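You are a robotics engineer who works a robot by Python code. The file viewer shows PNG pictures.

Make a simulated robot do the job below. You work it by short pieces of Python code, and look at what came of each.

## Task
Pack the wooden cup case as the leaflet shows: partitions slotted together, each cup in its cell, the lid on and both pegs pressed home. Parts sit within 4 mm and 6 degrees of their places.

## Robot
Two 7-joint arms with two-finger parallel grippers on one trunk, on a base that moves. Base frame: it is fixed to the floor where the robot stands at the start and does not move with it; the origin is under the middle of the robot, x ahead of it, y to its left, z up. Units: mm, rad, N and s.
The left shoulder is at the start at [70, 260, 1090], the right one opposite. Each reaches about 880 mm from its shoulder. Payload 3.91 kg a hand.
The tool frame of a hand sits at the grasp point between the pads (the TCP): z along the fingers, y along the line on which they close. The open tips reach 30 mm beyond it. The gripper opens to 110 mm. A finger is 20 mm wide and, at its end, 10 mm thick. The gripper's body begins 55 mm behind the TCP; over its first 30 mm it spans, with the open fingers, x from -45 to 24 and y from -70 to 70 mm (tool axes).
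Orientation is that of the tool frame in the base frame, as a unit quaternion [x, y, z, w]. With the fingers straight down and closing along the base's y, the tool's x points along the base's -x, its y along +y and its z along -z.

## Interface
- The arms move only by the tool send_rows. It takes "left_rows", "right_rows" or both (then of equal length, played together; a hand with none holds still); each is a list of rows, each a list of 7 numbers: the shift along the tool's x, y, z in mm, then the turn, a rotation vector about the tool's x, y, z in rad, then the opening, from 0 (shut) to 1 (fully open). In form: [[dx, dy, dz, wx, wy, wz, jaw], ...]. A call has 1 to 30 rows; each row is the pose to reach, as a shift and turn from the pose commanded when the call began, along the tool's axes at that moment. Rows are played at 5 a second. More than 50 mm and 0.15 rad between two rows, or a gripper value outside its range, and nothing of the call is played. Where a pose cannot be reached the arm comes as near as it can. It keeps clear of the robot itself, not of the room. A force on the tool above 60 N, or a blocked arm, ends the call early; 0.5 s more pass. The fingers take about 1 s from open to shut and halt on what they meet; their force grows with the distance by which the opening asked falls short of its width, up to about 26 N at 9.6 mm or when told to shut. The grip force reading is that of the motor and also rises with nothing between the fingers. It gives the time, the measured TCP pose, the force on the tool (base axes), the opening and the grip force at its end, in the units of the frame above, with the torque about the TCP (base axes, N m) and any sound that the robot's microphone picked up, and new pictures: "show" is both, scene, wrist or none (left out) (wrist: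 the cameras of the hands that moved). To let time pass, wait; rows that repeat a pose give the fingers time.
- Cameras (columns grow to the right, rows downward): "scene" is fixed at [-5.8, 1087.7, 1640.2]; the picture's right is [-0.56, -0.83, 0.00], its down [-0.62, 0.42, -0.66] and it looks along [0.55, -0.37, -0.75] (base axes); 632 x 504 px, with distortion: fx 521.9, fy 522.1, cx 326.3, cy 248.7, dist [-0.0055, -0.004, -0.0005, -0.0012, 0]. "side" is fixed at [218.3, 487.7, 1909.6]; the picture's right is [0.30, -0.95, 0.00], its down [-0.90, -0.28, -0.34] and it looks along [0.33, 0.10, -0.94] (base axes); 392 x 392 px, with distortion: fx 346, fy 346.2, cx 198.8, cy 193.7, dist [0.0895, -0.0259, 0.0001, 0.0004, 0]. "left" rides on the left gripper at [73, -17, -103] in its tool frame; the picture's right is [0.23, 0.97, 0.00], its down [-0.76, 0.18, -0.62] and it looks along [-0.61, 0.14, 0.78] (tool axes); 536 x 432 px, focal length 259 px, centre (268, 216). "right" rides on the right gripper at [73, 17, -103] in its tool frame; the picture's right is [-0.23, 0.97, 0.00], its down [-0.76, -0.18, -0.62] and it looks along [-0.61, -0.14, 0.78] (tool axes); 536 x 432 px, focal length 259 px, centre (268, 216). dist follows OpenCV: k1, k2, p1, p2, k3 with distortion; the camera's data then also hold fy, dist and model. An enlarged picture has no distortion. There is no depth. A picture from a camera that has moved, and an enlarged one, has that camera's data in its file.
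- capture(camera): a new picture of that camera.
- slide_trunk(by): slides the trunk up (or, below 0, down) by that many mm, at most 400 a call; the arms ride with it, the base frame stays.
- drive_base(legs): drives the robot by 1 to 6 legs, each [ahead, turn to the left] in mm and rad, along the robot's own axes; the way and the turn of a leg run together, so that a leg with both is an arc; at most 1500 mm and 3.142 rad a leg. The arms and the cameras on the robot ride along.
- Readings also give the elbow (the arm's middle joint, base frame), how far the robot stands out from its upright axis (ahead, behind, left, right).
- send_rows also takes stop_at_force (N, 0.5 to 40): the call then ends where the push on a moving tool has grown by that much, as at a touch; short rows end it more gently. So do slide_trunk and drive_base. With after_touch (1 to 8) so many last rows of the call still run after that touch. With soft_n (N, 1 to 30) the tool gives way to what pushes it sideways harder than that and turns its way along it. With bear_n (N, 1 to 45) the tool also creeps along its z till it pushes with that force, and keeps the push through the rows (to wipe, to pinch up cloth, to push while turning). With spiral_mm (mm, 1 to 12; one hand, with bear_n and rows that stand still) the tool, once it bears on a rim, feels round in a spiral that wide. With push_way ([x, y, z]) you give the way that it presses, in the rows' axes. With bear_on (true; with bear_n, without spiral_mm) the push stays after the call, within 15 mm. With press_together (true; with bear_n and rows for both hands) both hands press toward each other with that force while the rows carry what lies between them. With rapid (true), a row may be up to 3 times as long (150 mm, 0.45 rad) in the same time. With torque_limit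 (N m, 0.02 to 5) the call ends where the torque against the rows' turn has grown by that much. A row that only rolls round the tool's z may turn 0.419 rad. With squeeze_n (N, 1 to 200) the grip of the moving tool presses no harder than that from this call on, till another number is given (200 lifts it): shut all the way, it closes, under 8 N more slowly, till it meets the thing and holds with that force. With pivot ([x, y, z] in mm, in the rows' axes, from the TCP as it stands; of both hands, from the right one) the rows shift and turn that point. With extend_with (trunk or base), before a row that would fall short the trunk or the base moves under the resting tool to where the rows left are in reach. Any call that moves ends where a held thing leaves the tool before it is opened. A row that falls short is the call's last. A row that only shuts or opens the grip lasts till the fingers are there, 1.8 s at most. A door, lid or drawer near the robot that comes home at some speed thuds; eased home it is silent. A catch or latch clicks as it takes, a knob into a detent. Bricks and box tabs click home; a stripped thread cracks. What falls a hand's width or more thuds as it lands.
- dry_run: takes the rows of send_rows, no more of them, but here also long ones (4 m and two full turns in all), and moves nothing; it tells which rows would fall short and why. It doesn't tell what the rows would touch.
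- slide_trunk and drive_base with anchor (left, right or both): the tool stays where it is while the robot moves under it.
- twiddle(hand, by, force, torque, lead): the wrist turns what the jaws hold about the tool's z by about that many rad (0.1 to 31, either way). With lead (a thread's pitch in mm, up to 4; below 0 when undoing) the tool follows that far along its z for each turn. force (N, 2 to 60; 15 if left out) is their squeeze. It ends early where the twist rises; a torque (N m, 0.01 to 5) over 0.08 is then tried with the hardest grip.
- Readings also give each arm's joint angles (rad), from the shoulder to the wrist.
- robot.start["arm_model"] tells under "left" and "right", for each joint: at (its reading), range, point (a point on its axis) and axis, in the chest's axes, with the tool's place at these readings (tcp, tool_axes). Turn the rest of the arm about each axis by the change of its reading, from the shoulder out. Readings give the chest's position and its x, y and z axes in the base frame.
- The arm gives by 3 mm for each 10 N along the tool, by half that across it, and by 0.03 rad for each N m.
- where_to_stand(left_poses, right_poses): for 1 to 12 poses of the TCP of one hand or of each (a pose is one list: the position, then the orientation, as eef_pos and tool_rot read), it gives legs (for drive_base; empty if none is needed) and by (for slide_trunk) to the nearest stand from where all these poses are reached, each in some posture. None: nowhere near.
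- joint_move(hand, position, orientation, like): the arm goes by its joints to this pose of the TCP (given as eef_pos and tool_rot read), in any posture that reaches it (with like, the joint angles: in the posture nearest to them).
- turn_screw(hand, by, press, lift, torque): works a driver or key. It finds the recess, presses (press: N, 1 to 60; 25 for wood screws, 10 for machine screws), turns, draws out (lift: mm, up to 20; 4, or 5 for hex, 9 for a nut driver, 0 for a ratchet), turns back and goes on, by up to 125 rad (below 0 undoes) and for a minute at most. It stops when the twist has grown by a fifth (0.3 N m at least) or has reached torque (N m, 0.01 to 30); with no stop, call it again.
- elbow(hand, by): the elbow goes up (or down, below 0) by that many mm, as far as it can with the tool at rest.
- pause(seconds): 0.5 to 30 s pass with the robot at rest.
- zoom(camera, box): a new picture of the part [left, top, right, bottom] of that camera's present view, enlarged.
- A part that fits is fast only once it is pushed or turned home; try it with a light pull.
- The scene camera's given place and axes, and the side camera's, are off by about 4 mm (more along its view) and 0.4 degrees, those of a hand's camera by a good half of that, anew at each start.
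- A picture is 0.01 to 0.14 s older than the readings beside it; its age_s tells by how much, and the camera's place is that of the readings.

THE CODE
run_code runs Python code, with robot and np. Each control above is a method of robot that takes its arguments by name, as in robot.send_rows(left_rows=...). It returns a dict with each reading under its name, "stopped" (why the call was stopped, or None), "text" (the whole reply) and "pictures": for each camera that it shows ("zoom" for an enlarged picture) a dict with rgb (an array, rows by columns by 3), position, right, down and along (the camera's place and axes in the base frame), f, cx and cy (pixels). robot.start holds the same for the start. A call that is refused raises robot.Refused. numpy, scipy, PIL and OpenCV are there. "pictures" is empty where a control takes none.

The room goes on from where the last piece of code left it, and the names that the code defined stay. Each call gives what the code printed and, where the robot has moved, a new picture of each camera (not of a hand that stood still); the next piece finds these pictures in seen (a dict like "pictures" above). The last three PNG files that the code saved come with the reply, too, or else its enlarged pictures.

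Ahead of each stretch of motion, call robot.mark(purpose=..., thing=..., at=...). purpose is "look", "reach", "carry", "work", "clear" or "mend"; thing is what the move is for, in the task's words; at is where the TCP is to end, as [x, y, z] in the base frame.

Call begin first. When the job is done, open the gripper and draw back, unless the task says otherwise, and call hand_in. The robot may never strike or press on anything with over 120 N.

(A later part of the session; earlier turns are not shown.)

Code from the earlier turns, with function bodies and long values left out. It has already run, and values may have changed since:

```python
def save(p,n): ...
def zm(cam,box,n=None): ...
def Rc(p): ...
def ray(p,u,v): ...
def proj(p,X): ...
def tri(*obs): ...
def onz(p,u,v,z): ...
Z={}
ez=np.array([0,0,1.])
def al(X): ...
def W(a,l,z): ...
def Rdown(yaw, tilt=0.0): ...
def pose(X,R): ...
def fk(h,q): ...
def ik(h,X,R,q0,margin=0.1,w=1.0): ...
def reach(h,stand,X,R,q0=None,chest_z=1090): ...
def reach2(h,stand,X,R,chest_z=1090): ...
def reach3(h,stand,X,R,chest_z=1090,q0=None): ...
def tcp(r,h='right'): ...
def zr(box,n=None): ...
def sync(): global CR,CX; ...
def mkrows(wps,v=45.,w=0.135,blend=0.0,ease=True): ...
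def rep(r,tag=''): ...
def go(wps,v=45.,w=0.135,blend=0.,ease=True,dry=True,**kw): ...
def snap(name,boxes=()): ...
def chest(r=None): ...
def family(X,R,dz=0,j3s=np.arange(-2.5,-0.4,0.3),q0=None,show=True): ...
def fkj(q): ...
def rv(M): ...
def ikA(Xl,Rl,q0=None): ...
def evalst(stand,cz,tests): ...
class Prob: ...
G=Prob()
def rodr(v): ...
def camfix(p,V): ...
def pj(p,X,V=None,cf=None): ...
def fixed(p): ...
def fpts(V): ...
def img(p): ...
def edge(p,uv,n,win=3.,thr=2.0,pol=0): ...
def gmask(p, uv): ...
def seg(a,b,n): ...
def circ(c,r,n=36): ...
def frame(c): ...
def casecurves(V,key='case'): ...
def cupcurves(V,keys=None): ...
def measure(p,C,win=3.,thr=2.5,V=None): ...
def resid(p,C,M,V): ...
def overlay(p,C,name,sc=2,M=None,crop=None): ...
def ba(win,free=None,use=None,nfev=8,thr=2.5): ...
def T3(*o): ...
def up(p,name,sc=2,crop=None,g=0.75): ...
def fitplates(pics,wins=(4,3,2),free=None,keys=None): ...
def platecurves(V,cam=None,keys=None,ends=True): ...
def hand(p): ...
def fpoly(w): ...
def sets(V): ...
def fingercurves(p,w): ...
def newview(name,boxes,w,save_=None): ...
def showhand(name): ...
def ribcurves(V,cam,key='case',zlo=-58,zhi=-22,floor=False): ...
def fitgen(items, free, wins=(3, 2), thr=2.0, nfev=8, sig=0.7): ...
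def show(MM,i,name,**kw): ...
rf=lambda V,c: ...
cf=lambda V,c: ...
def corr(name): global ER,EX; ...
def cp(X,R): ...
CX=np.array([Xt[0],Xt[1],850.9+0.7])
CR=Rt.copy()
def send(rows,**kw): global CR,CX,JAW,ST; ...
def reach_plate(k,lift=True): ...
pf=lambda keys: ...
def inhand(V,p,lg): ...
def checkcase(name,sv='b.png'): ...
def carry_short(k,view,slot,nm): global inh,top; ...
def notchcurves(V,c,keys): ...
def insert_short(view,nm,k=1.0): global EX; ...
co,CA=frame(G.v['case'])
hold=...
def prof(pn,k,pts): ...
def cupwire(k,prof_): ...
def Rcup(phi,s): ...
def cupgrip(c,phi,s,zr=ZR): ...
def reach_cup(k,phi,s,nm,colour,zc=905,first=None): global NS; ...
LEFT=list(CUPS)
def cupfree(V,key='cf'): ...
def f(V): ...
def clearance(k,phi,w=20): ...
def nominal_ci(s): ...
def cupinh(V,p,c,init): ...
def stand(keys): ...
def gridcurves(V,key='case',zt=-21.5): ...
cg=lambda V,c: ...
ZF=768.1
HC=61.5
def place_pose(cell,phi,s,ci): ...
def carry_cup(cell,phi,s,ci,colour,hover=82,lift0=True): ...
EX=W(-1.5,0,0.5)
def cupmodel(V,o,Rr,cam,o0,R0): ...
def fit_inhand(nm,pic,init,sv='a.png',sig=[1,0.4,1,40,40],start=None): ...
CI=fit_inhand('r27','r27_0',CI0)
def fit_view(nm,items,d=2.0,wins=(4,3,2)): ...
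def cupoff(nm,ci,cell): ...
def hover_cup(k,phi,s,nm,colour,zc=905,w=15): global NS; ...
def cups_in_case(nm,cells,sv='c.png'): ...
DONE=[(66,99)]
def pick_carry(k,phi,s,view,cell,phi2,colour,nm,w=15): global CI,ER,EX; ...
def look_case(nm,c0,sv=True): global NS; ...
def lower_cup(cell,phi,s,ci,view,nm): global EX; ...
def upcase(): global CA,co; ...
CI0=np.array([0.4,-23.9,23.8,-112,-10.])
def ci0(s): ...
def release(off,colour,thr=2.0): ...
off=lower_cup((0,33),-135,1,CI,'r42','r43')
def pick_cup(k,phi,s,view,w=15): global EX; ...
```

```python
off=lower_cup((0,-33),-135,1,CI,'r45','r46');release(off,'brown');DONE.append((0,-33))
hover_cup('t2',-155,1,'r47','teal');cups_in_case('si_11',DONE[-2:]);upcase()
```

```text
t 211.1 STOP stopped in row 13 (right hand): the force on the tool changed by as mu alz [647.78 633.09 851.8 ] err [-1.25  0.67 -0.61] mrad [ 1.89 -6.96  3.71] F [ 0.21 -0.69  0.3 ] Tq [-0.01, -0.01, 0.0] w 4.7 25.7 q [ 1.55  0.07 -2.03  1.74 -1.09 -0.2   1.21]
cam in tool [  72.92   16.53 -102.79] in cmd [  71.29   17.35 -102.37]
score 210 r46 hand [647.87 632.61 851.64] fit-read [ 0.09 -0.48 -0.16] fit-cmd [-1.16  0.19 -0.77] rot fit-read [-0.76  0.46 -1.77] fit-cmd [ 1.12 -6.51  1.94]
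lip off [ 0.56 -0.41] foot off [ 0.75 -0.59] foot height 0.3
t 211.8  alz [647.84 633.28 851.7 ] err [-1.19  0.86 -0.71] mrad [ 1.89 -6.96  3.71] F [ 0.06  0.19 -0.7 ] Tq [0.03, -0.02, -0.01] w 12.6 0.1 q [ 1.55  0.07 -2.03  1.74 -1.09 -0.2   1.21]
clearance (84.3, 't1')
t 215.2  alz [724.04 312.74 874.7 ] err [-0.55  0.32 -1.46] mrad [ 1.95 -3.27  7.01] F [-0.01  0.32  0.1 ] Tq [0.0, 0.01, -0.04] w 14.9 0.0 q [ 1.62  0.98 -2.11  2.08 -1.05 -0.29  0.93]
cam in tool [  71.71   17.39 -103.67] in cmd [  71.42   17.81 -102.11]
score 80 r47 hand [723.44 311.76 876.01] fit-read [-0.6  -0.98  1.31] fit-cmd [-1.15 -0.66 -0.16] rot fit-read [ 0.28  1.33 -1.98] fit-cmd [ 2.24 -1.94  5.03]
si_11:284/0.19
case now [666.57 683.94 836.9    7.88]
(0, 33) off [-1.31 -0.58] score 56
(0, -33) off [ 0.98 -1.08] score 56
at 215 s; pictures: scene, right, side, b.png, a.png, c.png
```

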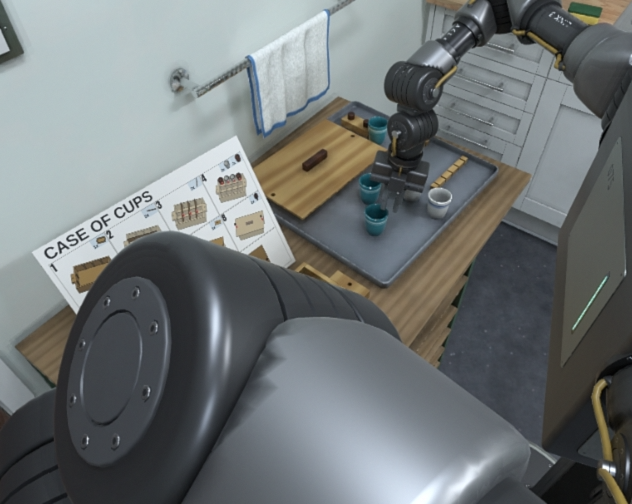

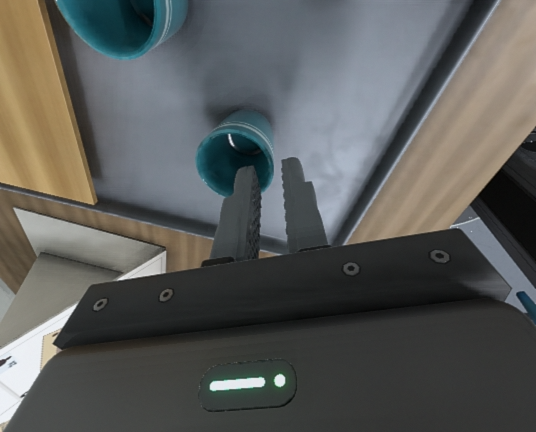

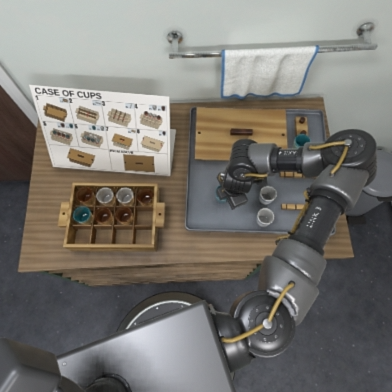

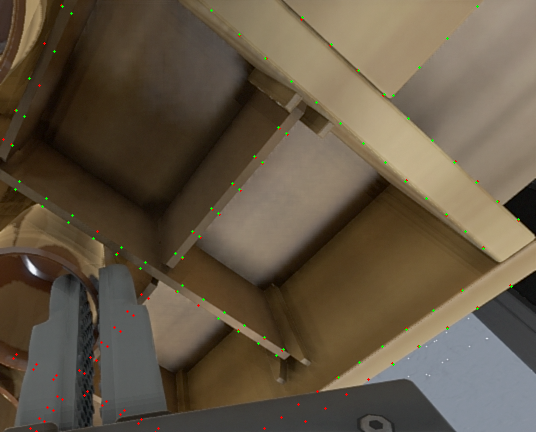

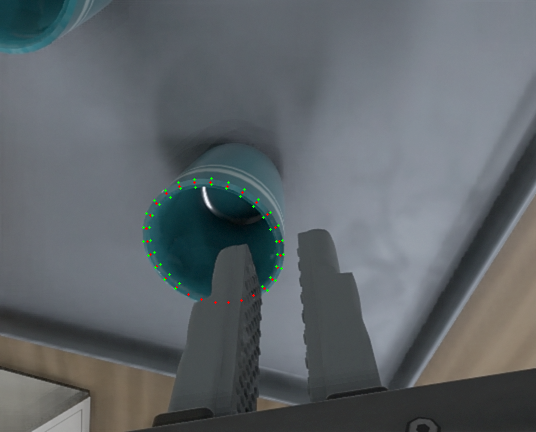

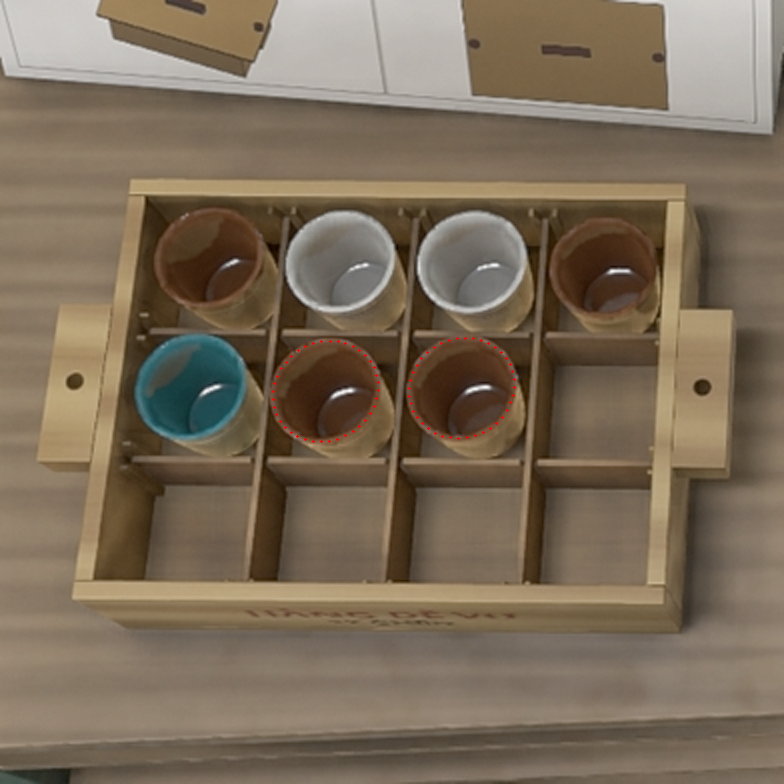

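```python
pick_carry('t2',-155,1,'r47',(0,-99),-170,'teal','r48')
```

```text
t 217.1  alz [728.01 314.17 843.9 ] err [-0.51  0.17 -2.4 ] mrad [ 5.94 -3.52  3.21] F [ 0.21  0.36 -0.3 ] Tq [-0.03, -0.01, 0.02] w 14.9 0.1 q [ 1.59  0.95 -2.15  2.02 -0.97 -0.31  0.91]
t 217.7  alz [728.26 314.31 843.8 ] err [-0.26  0.31 -2.5 ] mrad [ 5.94 -3.52  3.21] F [ 0.24 -0.59  0.2 ] Tq [-0.03, -0.02, 0.0] w 5.1 26.2 q [ 1.59  0.95 -2.15  2.02 -0.97 -0.31  0.91]
t 221.0  alz [642.38 579.62 929.4 ] err [-0.06 -1.65 -2.91] mrad [ 3.81 -2.06 -0.86] F [-0.45  0.24 -0.6 ] Tq [0.02, 0.03, 0.0] w 4.8 26.5 q [ 1.71  0.17 -1.97  2.02 -1.23 -0.13  1.99]
cam in tool [  71.66   16.2  -103.16] in cmd [  73.56   17.24 -100.01]
score 257 r48 hand [642.57 580.2  930.06] fit-read [0.19 0.57 0.66] fit-cmd [ 0.13 -1.08 -2.25] rot fit-read [0.48 1.5  1.14] fit-cmd [ 4.28 -0.56  0.28]
r48_0:67/0.48
in hand [   0.67  -24.49   23.27 -114.34  -14.49] init [   0.4  -23.9   23.8 -112.   -10. ] sd [0.08 0.08 0.18 1.82 1.27]
lip off [  1.9  -99.87] foot off [  1.75 -99.35] foot height 80.1
at 221 s; pictures: scene, right, side, b.png, a.png
```

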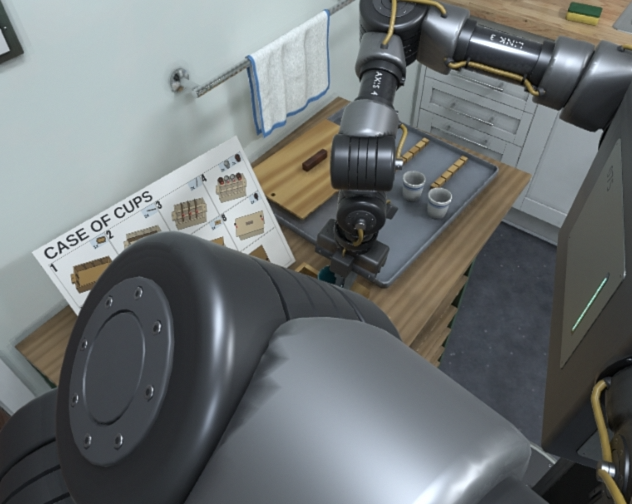

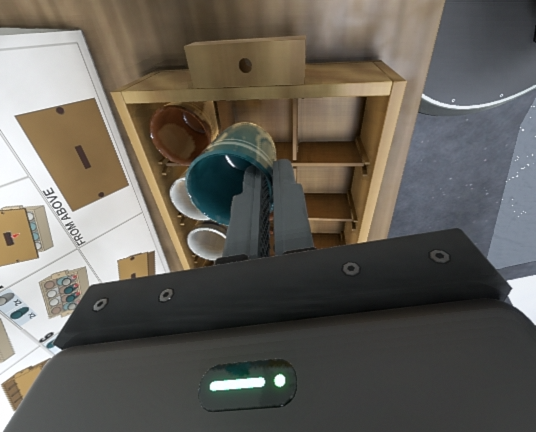

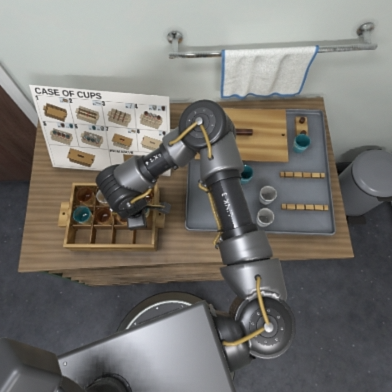

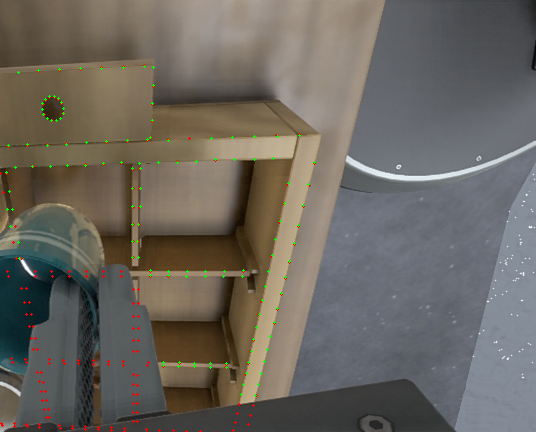

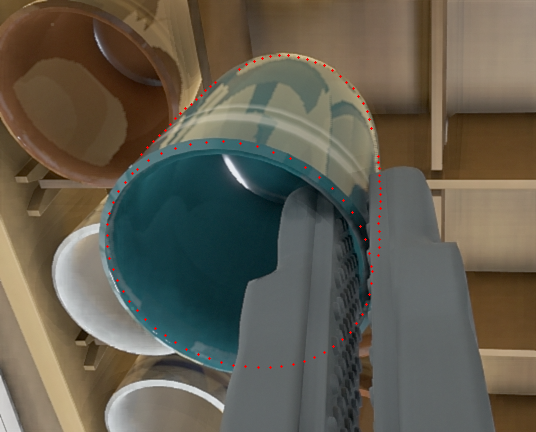

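```python
off=lower_cup((0,-99),-170,1,CI,'r48','r49');release(off,'teal');DONE.append((0,-99))
hover_cup('w2',-115,1,'r50','white');cups_in_case('si_12',DONE[-2:]);upcase()
```

```text
t 225.0  alz [639.39 580.82 847.7 ] err [-1.86 -0.62 -1.97] mrad [ 4.55 -6.24  0.94] F [ 0.16 -0.88  0.1 ] Tq [-0.04, 0.04, -0.03] w 4.8 25.9 q [ 1.54  0.14 -2.05  1.88 -1.17 -0.28  1.9 ]
cam in tool [  72.71   16.32 -102.2 ] in cmd [  73.32   19.14 -100.09]
score 156 r49 hand [640.38 581.27 848.31] fit-read [0.99 0.45 0.61] fit-cmd [-0.87 -0.18 -1.35] rot fit-read [0.54 1.67 0.11] fit-cmd [ 5.09 -4.57  1.05]
lip off [-0.14  0.07] foot off [0.11 0.12] foot height -1.5
t 225.8  alz [639.41 581.23 847.7 ] err [-1.84 -0.21 -1.97] mrad [-2.09  1.21  0.56] F [-0.06 -0.19  1.  ] Tq [0.0, -0.01, -0.03] w 12.6 0.1 q [ 1.54  0.13 -2.05  1.87 -1.17 -0.27  1.89]
clearance (40.7, 'w4')
t 229.9  alz [735.58 149.23 873.2 ] err [-1.15  1.36 -2.95] mrad [ 2.64 -5.35  3.82] F [ 0.23  0.77 -0.1 ] Tq [0.01, -0.01, 0.05] w 14.7 0.0 q [ 1.67  1.4  -2.11  1.88 -1.03 -0.08 -0.35]
cam in tool [  72.52   17.37 -103.7 ] in cmd [  70.64   17.12 -100.84]
score 115 r50 hand [735.09 148.15 874.4 ] fit-read [-0.48 -1.08  1.2 ] fit-cmd [-1.63  0.28 -1.75] rot fit-read [ 0.61 -2.48 -1.3 ] fit-cmd [ 3.24 -7.83  2.52]
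si_12:284/0.20
case now [666.57 683.95 836.9    7.83]
(0, -33) off [ 0.99 -1.07] score 58
(0, -99) off [-0.85 -0.58] score 57
at 230 s; pictures: scene, right, side, b.png, a.png, c.png
```

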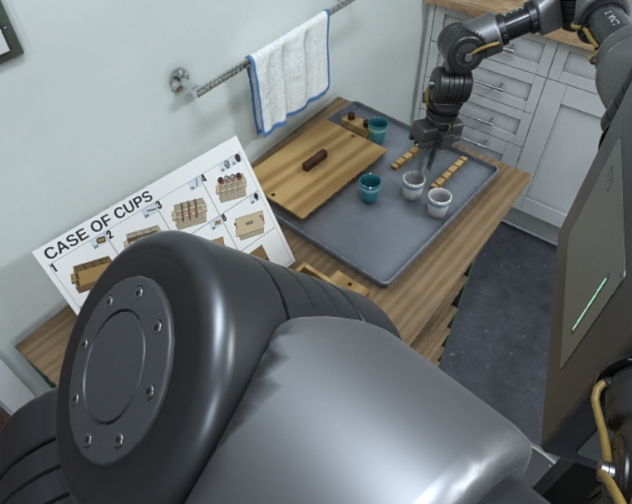

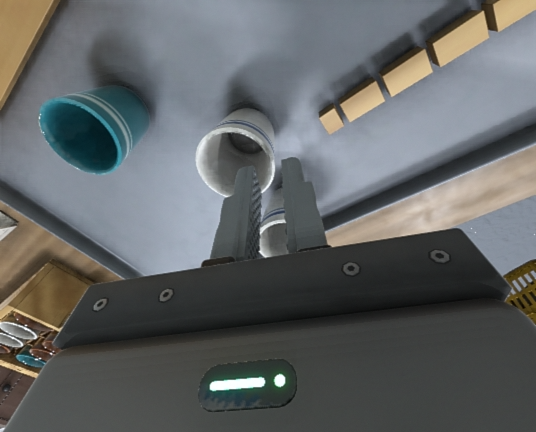

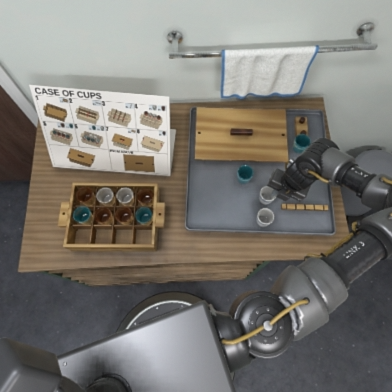

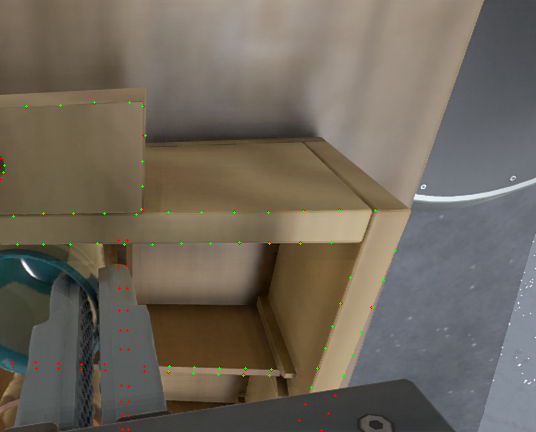

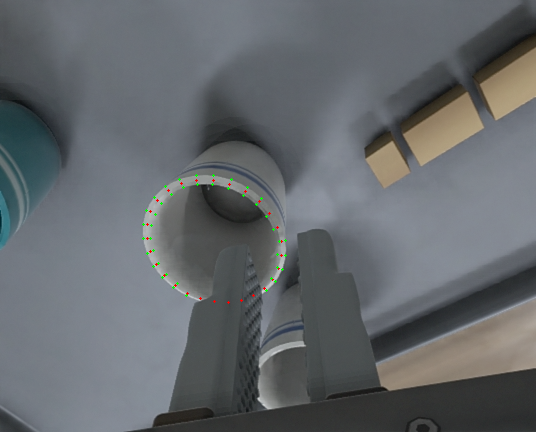

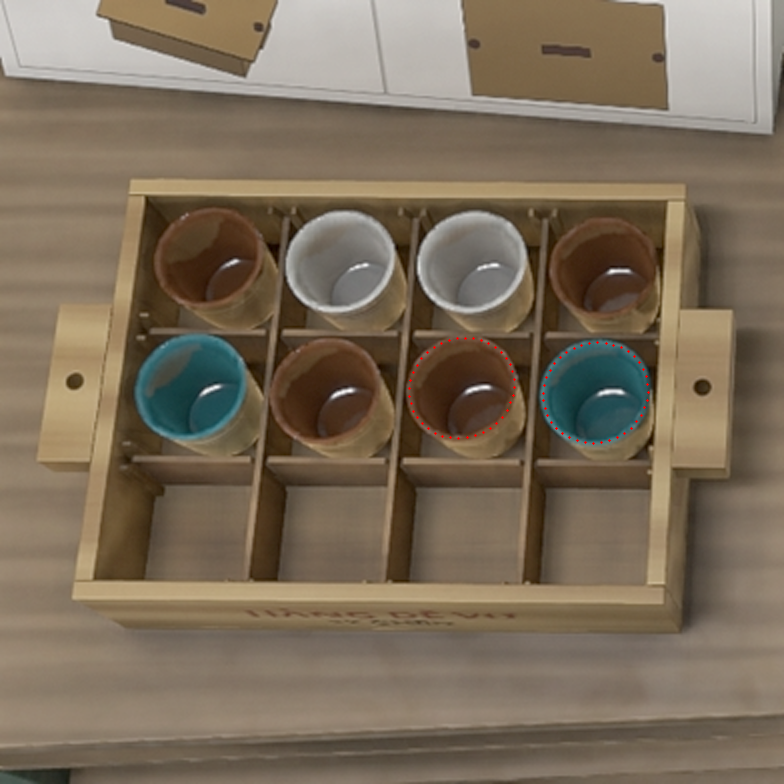

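```python
pick_carry('w2',-115,1,'r50',(-66,99),-95,'white','r51')
```

```text
t 231.7  alz [738.63 148.64 846.8 ] err [-0.71 -1.84 -0.69] mrad [-2.7  -7.66  4.44] F [-0.17  0.47 -0.5 ] Tq [0.01, -0.06, -0.01] w 14.7 0.0 q [ 1.59  1.35 -2.13  1.82 -0.94 -0.09 -0.36]
t 232.2  alz [738.88 148.77 847.  ] err [-0.47 -1.7  -0.49] mrad [ 5.74 -2.33  4.86] F [0.13 0.8  0.2 ] Tq [0.05, 0.01, -0.02] w 4.8 25.7 q [ 1.59  1.35 -2.13  1.81 -0.94 -0.08 -0.37]
t 237.0  alz [595.79 756.13 929.6 ] err [-2.3  -0.35 -2.75] mrad [-2.56 -0.92  1.94] F [ 0.2   0.67 -0.6 ] Tq [0.01, 0.01, -0.01] w 4.9 26.1 q [ 1.64 -0.19 -1.85  1.52 -1.2   0.02  0.58]
cam in tool [  73.43   16.59 -102.32] in cmd [ 71.09  17.04 -99.77]
score 193 r51 hand [596.29 755.57 928.86] fit-read [ 0.5  -0.56 -0.74] fit-cmd [-1.79 -0.91 -3.5 ] rot fit-read [-0.25  1.46 -1.29] fit-cmd [-2.81  0.54  0.65]
r51_0:74/0.43
in hand [  -0.43  -24.37   24.26 -118.08    3.73] init [   0.4  -23.9   23.8 -112.   -10. ] sd [0.08 0.07 0.16 1.69 1.49]
lip off [-67.4   98.94] foot off [-66.63  98.31] foot height 77.8
at 237 s; pictures: scene, right, side, b.png, a.png
```

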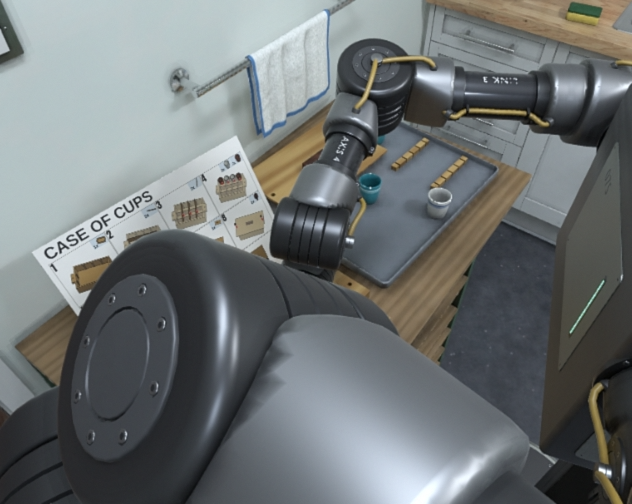

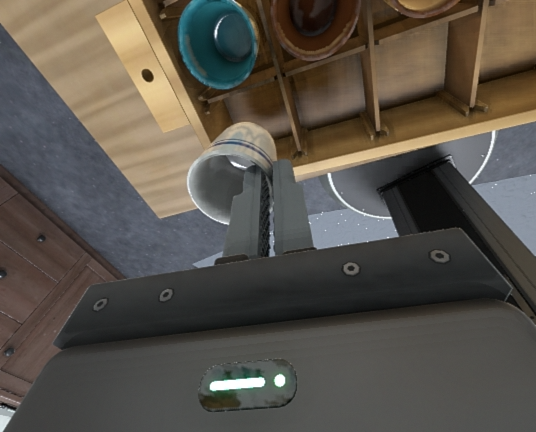

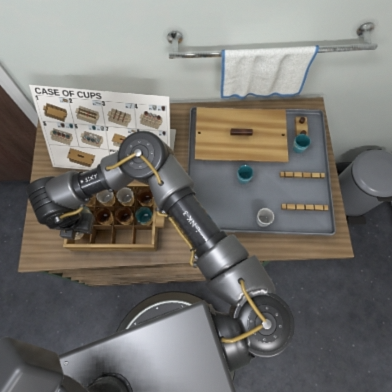

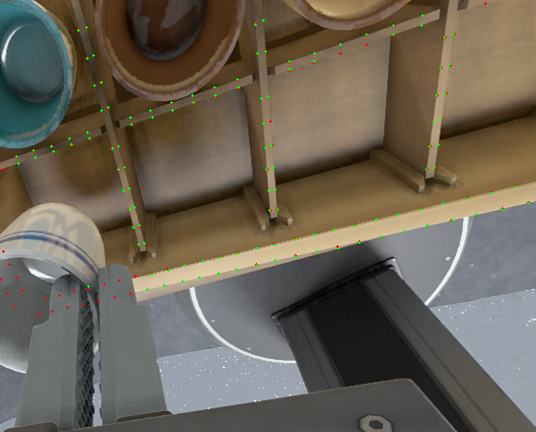

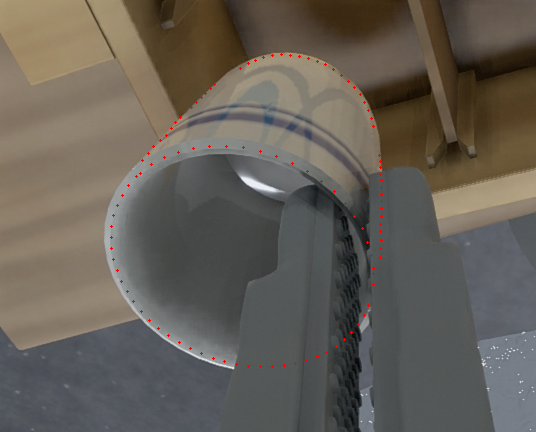

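```python
def lower_cup(cell,phi,s,ci,view,nm):
    global EX
    corr(view);e=al(EX);EX=W(0.35*e[0]-0.8,0.3*e[1]-0.1,0.7*e[2]+0.5)
    Xp,Rp,c=place_pose(cell,phi,s,ci);Xc,Rcm=cp(Xp,Rp)
    r=go([(Xc+ez*65,Rcm,None,10),(Xc+ez*6,Rcm,None,8),(Xc-ez*2.8,Rcm,None,3)],stop_at_force=4)
    ns=newview(nm,[[165,105,315,245] if ci[1]<0 else [225,90,375,235],[0,0,300,300],[236,0,536,260]],5)
    MM=fit_view(nm,[(n,cg) for n in ns[1:]]);X,R=showhand(nm);show(MM,1,'b.png',sc=1)
    off=cupoff(nm,ci,cell);h_=(X+R@ci[:3])[2]-HC-ZF
    assert abs(h_)<2.2 and np.linalg.norm(off)<3.2,'check'
    return off
off=lower_cup((-66,99),-95,1,CI,'r51','r52');release(off,'white');DONE.append((-66,99))
hover_cup('t1',-105,1,'r53','teal');cups_in_case('si_13',DONE[-2:]);upcase()
```

```text
t 241.3 STOP stopped in row 13 (right hand): the force on the tool changed by as mu alz [596.95 756.2  849.5 ] err [-2.43  0.4  -1.94] mrad [-2.5  -3.1   0.45] F [ 0.27 -0.5  -0.3 ] Tq [-0.06, 0.0, -0.01] w 4.9 26.3 q [ 1.49 -0.2  -1.96  1.4  -1.08 -0.07  0.48]
cam in tool [  74.75   17.69 -103.33] in cmd [  71.97   17.44 -101.66]
score 144 r52 hand [597.03 755.17 849.83] fit-read [ 0.07 -1.02  0.33] fit-cmd [-2.36 -0.62 -1.6 ] rot fit-read [ 2.42  0.81 -0.52] fit-cmd [-0.09 -2.3  -0.07]
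lip off [-0.85 -0.19] foot off [-0.68 -0.03] foot height -0.9
t 242.0  alz [596.94 756.51 849.4 ] err [-2.44  0.72 -2.04] mrad [-2.5  -3.1   0.45] F [-0.32  1.03  0.3 ] Tq [0.0, 0.01, 0.02] w 12.8 0.1 q [ 1.49 -0.2  -1.96  1.4  -1.08 -0.07  0.48]
clearance (108.8, 'w4')
t 246.6  alz [817.8  219.78 875.3 ] err [ 0.99 -0.25 -0.84] mrad [-6.2  -0.08  5.76] F [ 0.09 -0.76 -0.4 ] Tq [0.0, 0.0, 0.01] w 15.3 0.1 q [ 1.64  1.1  -2.08  1.62 -1.02  0.05 -0.44]
cam in tool [  73.2    17.51 -104.36] in cmd [  74.22   16.53 -103.7 ]
score 66 r53 hand [817.9 218.6 877.7] fit-read [ 0.1  -1.18  2.4 ] fit-cmd [ 1.09 -1.43  1.56] rot fit-read [ 2.69  1.37 -0.37] fit-cmd [-3.5   1.28  5.39]
si_13:284/0.20
case now [666.59 683.94 836.9    7.8 ]
(0, -99) off [-0.81 -0.57] score 58
(-66, 99) off [-0.15 -0.61] score 54
at 247 s; pictures: scene, right, side, b.png, a.png, c.png
```

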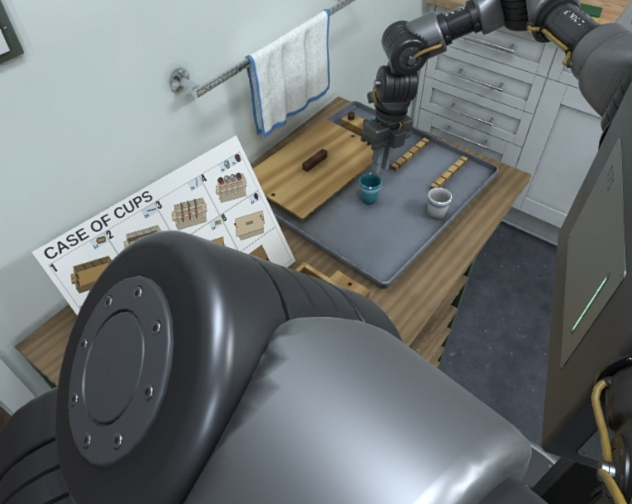

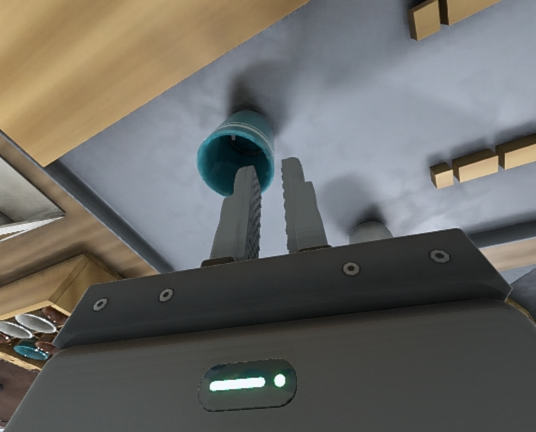

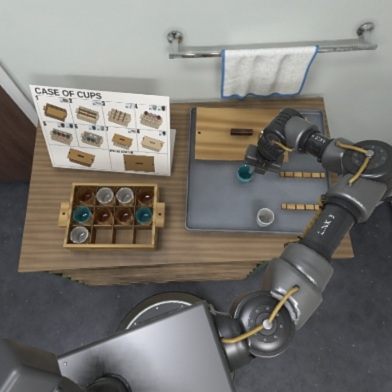

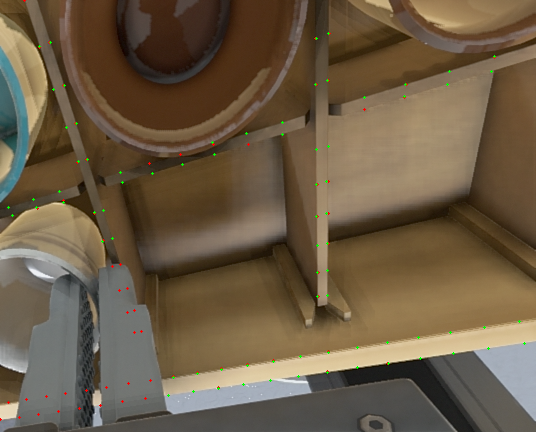

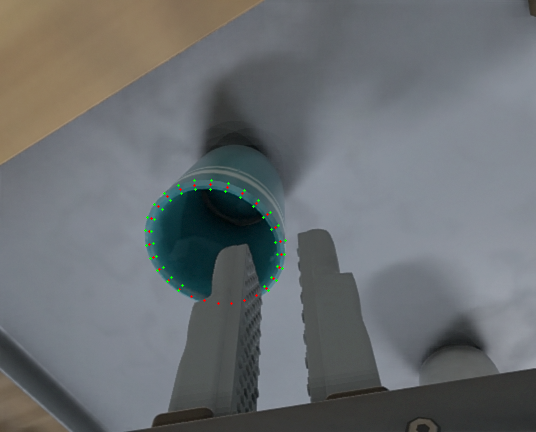

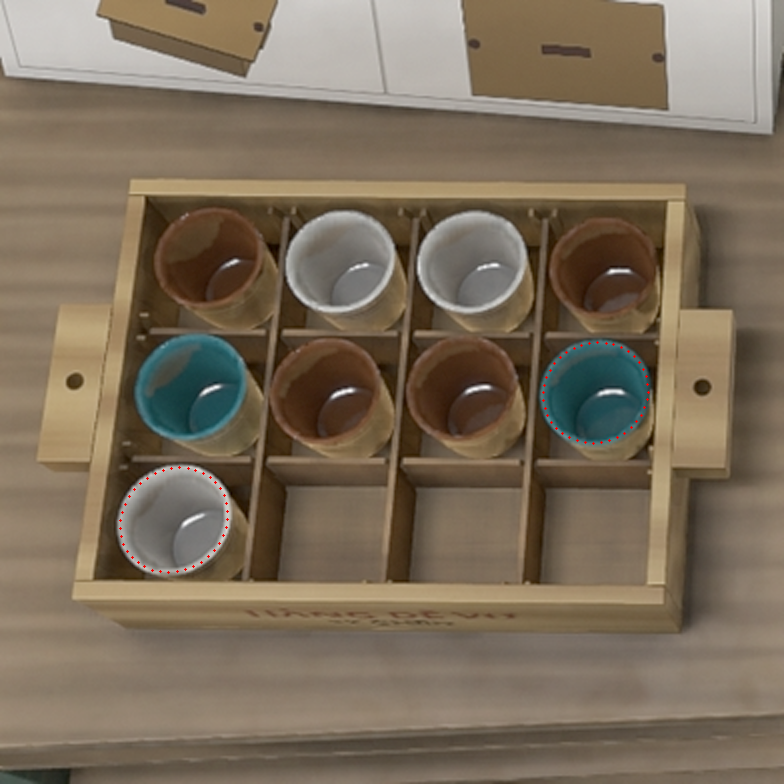

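```python
pick_carry('t1',-105,1,'r53',(-66,33),-95,'teal','r54')
G.add('c_t4',tri((fixed(Z['sc_peg']),409.5,198.5),(fixed(Z['si_peg']),198.5,244.5))[0][:2]);print(al([*G.v['c_t4'],0]))
MM=fitgen([(n,lambda V,c:cupcurves(V,['t4'])) for n in('sc_peg','si_peg','sc_rack')],['c_t4'],wins=(4,3,2));print(al([*G.v['c_t4'],0]))
LEFT.append('t4')
for ph in (-135,-160,-180):
    Xg,Rg=cupgrip(G.v['c_t4'],ph,1);cP,cR=chest();print(ph,ikA(cR.T@(Xg-cP),cR.T@Rg),ikA(cR.T@(Xg+100*ez-cP),cR.T@Rg))
```

```text
t 248.4  alz [816.63 224.3  844.8 ] err [-0.63  0.44 -0.21] mrad [-5.36 -5.79  2.84] F [ 0.99 -0.19 -0.3 ] Tq [-0.01, -0.02, -0.01] w 15.3 0.1 q [ 1.61  1.07 -2.15  1.6  -0.92  0.04 -0.42]
t 248.9  alz [816.76 224.37 844.8 ] err [-0.5   0.51 -0.21] mrad [-3.43 -6.34  2.84] F [ 0.38 -0.84  0.2 ] Tq [-0.03, -0.01, 0.0] w 4.6 26.1 q [ 1.61  1.07 -2.15  1.6  -0.92  0.04 -0.42]
t 253.3  alz [595.41 692.2  932.4 ] err [-3.21  1.72  0.06] mrad [-1.01 -3.01 -2.35] F [ 0.72  0.31 -1.3 ] Tq [-0.01, -0.02, 0.02] w 4.5 26.3 q [ 1.68 -0.04 -1.88  1.79 -1.16 -0.04  0.69]
cam in tool [  74.42   15.76 -102.92] in cmd [  70.7    14.39 -103.12]
score 254 r54 hand [596.36 692.45 932.42] fit-read [0.94 0.26 0.02] fit-cmd [-2.26  1.98  0.08] rot fit-read [-1.01 -1.63  0.4 ] fit-cmd [-2.02 -4.64 -1.95]
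r54_0:74/0.32
in hand [   0.3   -24.     24.58 -117.91  -14.36] init [   0.4  -23.9   23.8 -112.   -10. ] sd [0.08 0.08 0.19 1.74 1.16]
lip off [-66.96  35.43] foot off [-66.98  34.97] foot height 81.0
[948.06  45.89   0.  ]
sc_peg:52/0.74 si_peg:56/0.29 sc_rack:44/0.68
[947.9   45.93   0.  ]
-135 (array([ 1.4 ,  0.86, -2.38,  0.46, -0.79,  0.79, -0.43]), np.float64(0.0827874687840879), np.float64(0.18384863036910337)) (array([ 1.67,  0.91, -2.32,  0.55, -1.13,  0.67, -0.66]), np.float64(0.04023505606616886), np.float64(0.24566506284309853))
-160 (array([ 1.49,  0.94, -2.32,  0.7 , -0.81,  0.55,  0.03]), np.float64(0.019931759336401074), np.float64(0.2483496424999143)) (array([ 1.72,  1.01, -2.2 ,  0.78, -1.15,  0.43, -0.15]), np.float64(0.004914319374438115), np.float64(0.31877551438843454))
-180 (array([ 1.44,  0.96, -2.09,  0.72, -0.96,  0.38,  0.28]), np.float64(0.0031787926038647036), np.float64(0.4679420508037989)) (array([ 1.79,  1.02, -2.29,  0.9 , -1.1 ,  0.38,  0.31]), np.float64(0.007594039511520308), np.float64(0.2765345234323471))
at 253 s; pictures: scene, right, side, b.png, a.png
```

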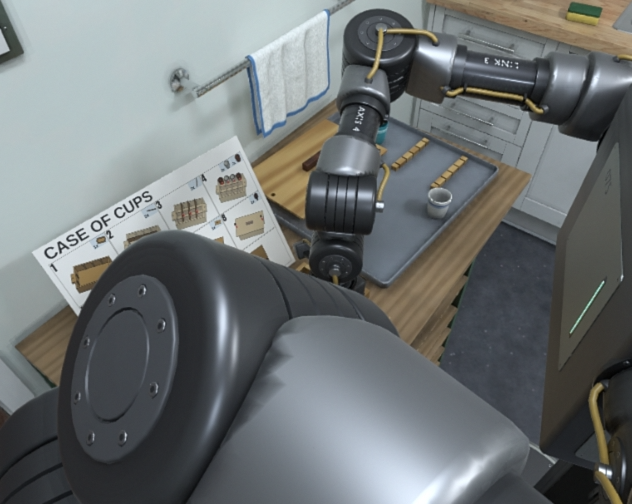

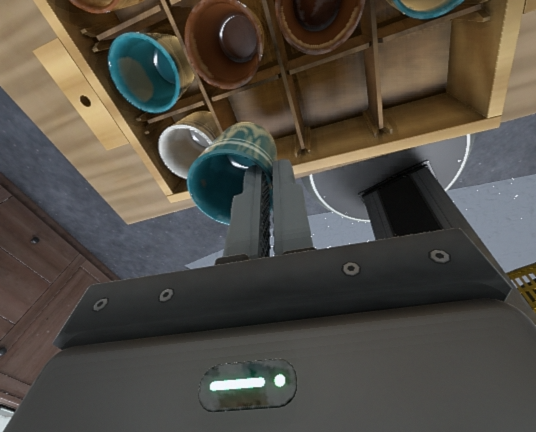

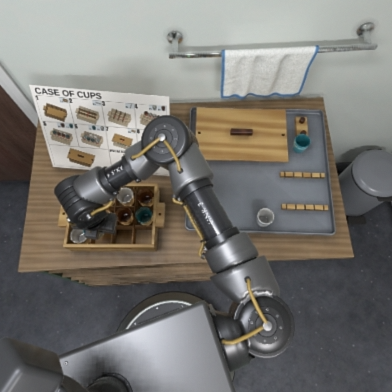

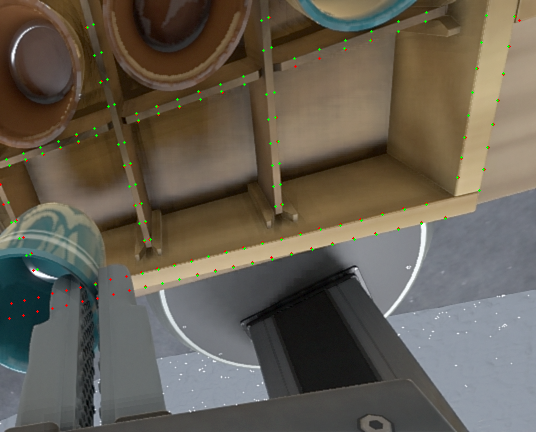

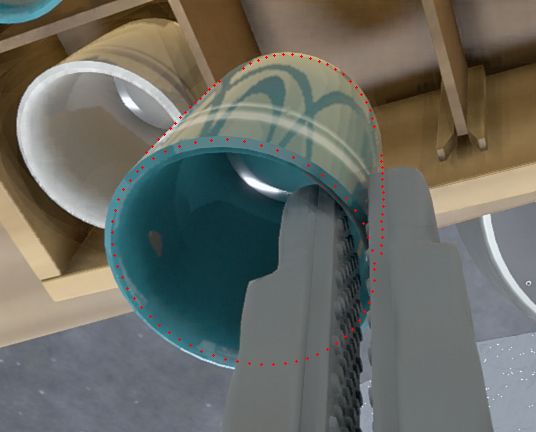

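```python
off=lower_cup((-66,33),-95,1,CI,'r54','r55');release(off,'teal');DONE.append((-66,33))
hover_cup('t4',-160,1,'r56','teal');cups_in_case('si_14',DONE[-2:]);upcase()
Z['r56_peg']=zr([60,40,260,230],'b.png');Z['r56_peg'].update(view='r56',poly=fpoly(15))
```

```text
t 257.7 STOP stopped in row 14 (right hand): the force on the tool changed by as mu alz [596.7  688.79 849.6 ] err [-2.27 -0.56  0.54] mrad [-0.38 -2.93  6.16] F [ 1.02 -0.09 -0.8 ] Tq [0.0, 0.02, 0.03] w 4.3 26.7 q [ 1.52 -0.05 -1.98  1.68 -1.07 -0.18  0.57]
cam in tool [  73.94   16.39 -101.96] in cmd [  71.61   16.59 -102.78]
score 174 r55 hand [597.01 689.28 849.44] fit-read [ 0.31  0.48 -0.16] fit-cmd [-1.96 -0.08  0.38] rot fit-read [ 1.55 -5.04 -0.96] fit-cmd [ 1.15 -7.97  5.2 ]
lip off [-0.5  -0.49] foot off [-0.29 -0.3 ] foot height -1.7
t 258.2  alz [597.22 688.43 849.  ] err [-1.75 -0.93 -0.06] mrad [-0.38 -2.93  6.16] F [-0.62 -0.34  0.1 ] Tq [0.0, -0.02, -0.01] w 13.3 0.1 q [ 1.52 -0.05 -1.98  1.69 -1.07 -0.18  0.57]
clearance (249.7, 'w4')
t 263.6  alz [919.12  36.87 877.1 ] err [-0.64  1.17  0.98] mrad [ 2.31 -3.12  2.93] F [0.03 0.1  0.  ] Tq [0.0, 0.01, -0.01] w 14.6 0.1 q [ 1.55  1.02 -2.14  0.77 -1.    0.41 -0.1 ]
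cam in tool [  73.12   15.04 -103.86] in cmd [  71.99   15.31 -104.69]
score 64 r56 hand [918.52  35.82 878.34] fit-read [-0.61 -1.05  1.24] fit-cmd [-1.25  0.12  2.22] rot fit-read [-1.01  1.71  1.58] fit-cmd [ 1.3  -1.41  4.51]
si_14:284/0.19
case now [666.62 683.97 836.9    7.73]
(-66, 99) off [-0.13 -0.62] score 53
(-66, 33) off [ 0.51 -1.45] score 66
at 264 s; pictures: scene, right, side, a.png, c.png, b.png
```

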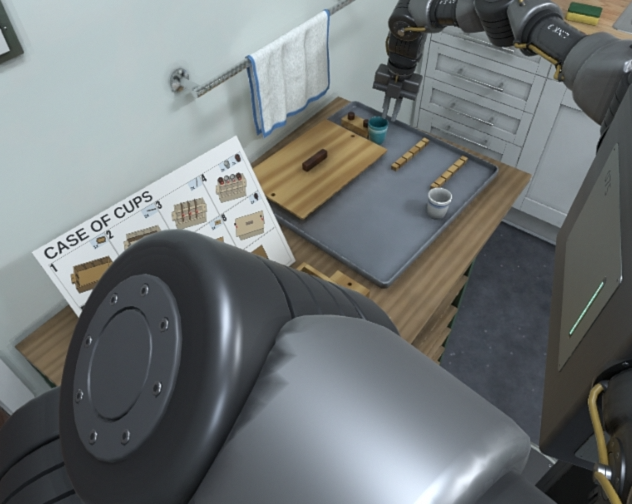

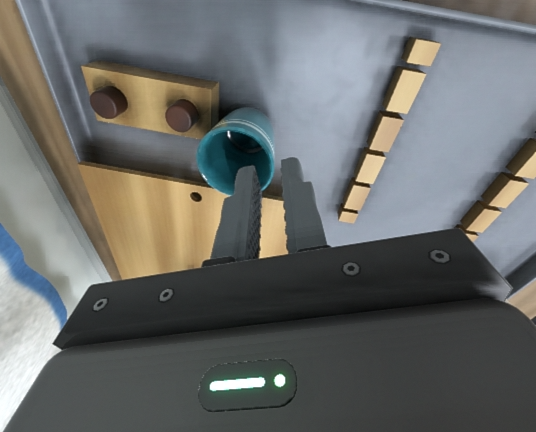

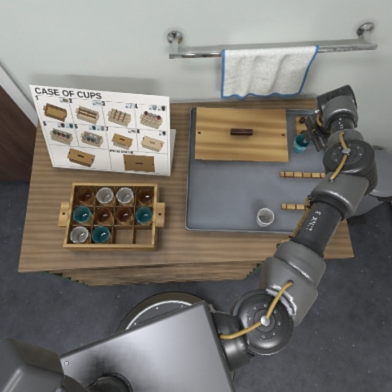

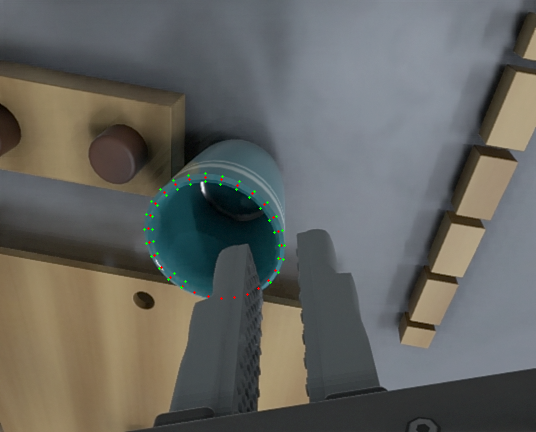

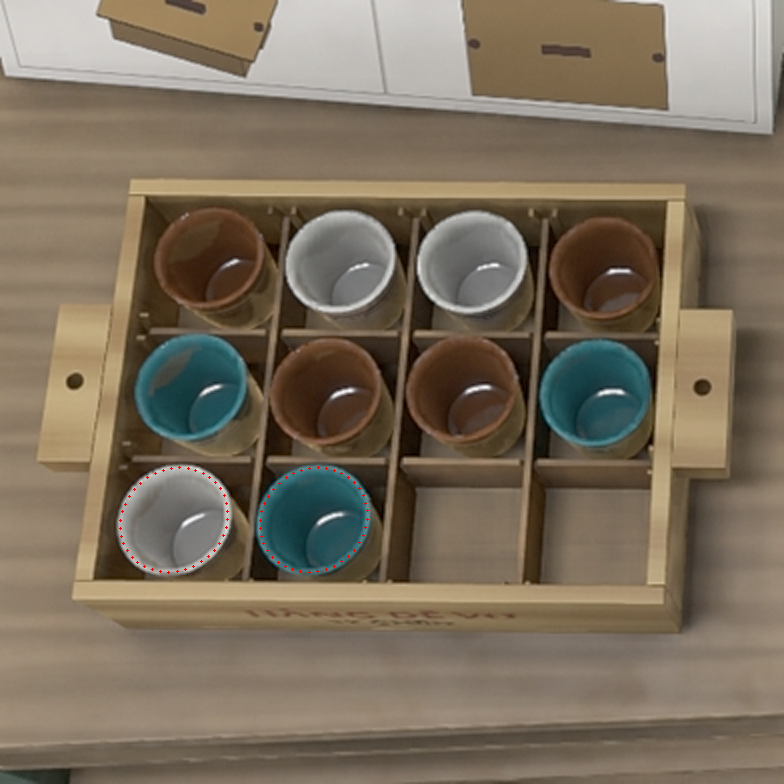

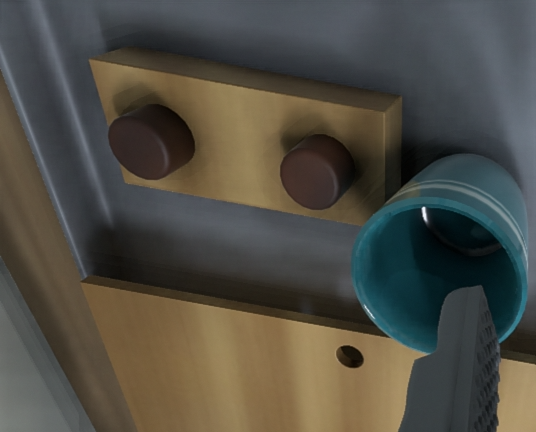

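```python
Z['r56_lid']=zr([60,140,300,300]);Z['r56_lid'].update(view='r56',poly=fpoly(15))
Z['r56_p2']=zr([70,55,225,150]);Z['r56_p2'].update(view='r56',poly=fpoly(15))
pick_carry('t4',-160,1,'r56',(-66,-33),-95,'teal','r57')
```

```text
t 265.4  alz [923.68  36.77 845.4 ] err [-0.19  0.23  0.88] mrad [ 1.08 -4.45  1.05] F [-0.18 -0.26  0.2 ] Tq [-0.02, -0.02, -0.04] w 14.6 0.1 q [ 1.44  0.96 -2.13  0.67 -0.93  0.46 -0.09]
t 266.0  alz [922.32  36.76 846.6 ] err [-1.55  0.21  2.08] mrad [ 2.53 -5.82  1.1 ] F [ 0.73 -0.01  1.6 ] Tq [0.02, -0.03, -0.03] w 4.7 26.1 q [ 1.44  0.96 -2.13  0.68 -0.93  0.46 -0.09]
t 271.2  alz [598.   624.16 931.5 ] err [-1.17 -0.35 -0.85] mrad [-2.57 -0.57 -4.22] F [-0.12 -0.07 -1.3 ] Tq [-0.04, 0.0, 0.0] w 4.5 25.9 q [ 1.67  0.12 -1.88  2.02 -1.19 -0.12  0.73]
cam in tool [  74.43   17.43 -102.52] in cmd [  73.09   18.   -101.88]
score 277 r57 hand [598.78 623.13 931.49] fit-read [ 0.79 -1.03 -0.01] fit-cmd [-0.38 -1.38 -0.86] rot fit-read [ 1.58 -0.62  2.73] fit-cmd [-0.99 -1.19 -1.49]
r57_0:69/0.55
in hand [   0.27  -24.03   24.99 -116.81  -13.03] init [   0.4  -23.9   23.8 -112.   -10. ] sd [0.08 0.08 0.2  1.76 1.32]
lip off [-65.21 -33.84] foot off [-65.35 -34.18] foot height 79.7
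at 271 s; pictures: scene, right, side, b.png, a.png
```

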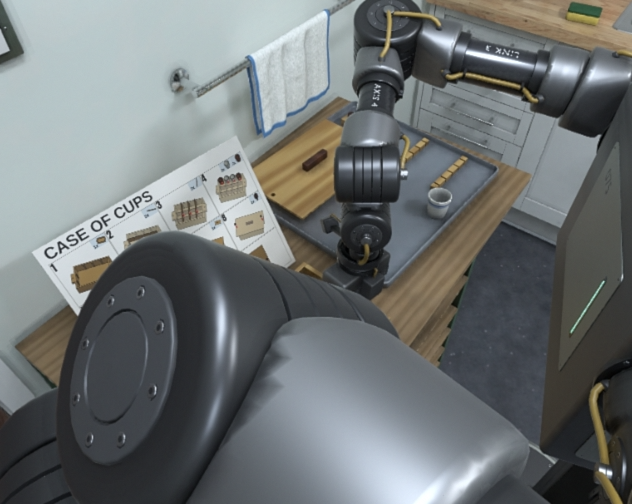

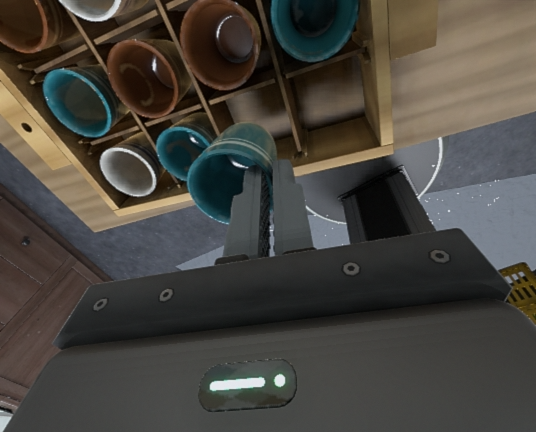

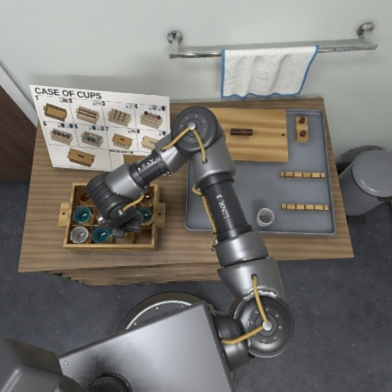

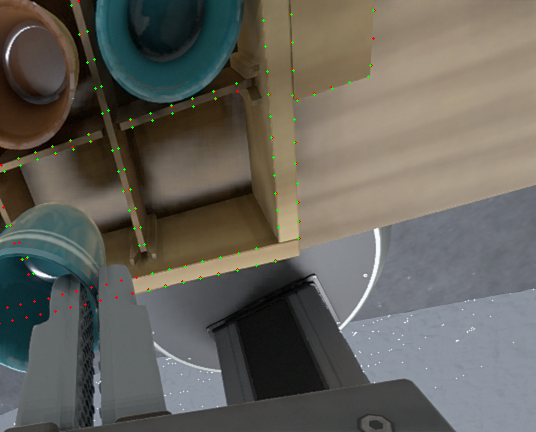

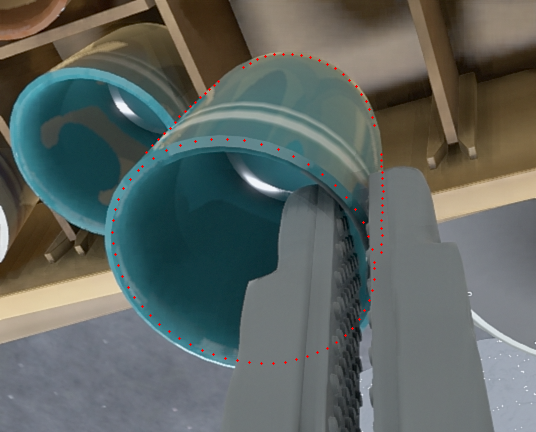

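```python
off=lower_cup((-66,-33),-95,1,CI,'r57','r58');release(off,'teal');DONE.append((-66,-33))
hover_cup('w4',45,-1,'r59','white');cups_in_case('si_15',DONE[-2:]);upcase()
```

```text
t 275.8 STOP stopped in row 14 (right hand): the force on the tool changed by as mu alz [597.36 623.41 849.9 ] err [-1.55 -0.92 -0.11] mrad [-2.53 -1.65 -1.51] F [-0.01  0.32  0.6 ] Tq [0.03, 0.05, -0.02] w 4.5 26.0 q [ 1.52  0.1  -1.98  1.91 -1.11 -0.26  0.63]
cam in tool [  72.17   15.5  -102.59] in cmd [  70.49   16.4  -102.81]
score 176 r58 hand [596.85 624.64 850.03] fit-read [-0.51  1.22  0.13] fit-cmd [-2.05  0.3   0.03] rot fit-read [ 2.26 -3.64 -1.27] fit-cmd [-0.27 -5.29 -2.79]
lip off [-0.99  0.82] foot off [-0.74  0.86] foot height -1.6
t 276.6  alz [597.42 623.61 849.8 ] err [-1.49 -0.73 -0.21] mrad [-2.53 -1.65 -1.51] F [-0.13  0.25  0.8 ] Tq [0.01, 0.01, 0.0] w 12.7 0.1 q [ 1.52  0.1  -1.98  1.91 -1.11 -0.26  0.63]
clearance (99, '')
t 280.6  alz [690.82 207.65 876.6 ] err [-0.6  -1.05  0.45] mrad [-1.85 -0.27 -2.17] F [-0.41 -1.03  0.3 ] Tq [-0.02, 0.03, -0.01] w 14.4 0.1 q [ 1.71  1.17 -2.15  2.08 -1.24 -0.12  0.43]
cam in tool [  72.07   17.77 -104.36] in cmd [  72.21   19.03 -104.79]
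score 64 r59 hand [689.34 208.01 878.03] fit-read [-1.48  0.37  1.43] fit-cmd [-2.09 -0.69  1.88] rot fit-read [-0.2  -0.12  0.98] fit-cmd [-2.06 -0.4  -1.19]
si_15:284/0.19
case now [666.62 683.94 836.9    7.8 ]
(-66, 33) off [ 0.56 -1.37] score 67
(-66, -33) off [-0.    0.07] score 64
at 281 s; pictures: scene, right, side, b.png, a.png, c.png
```

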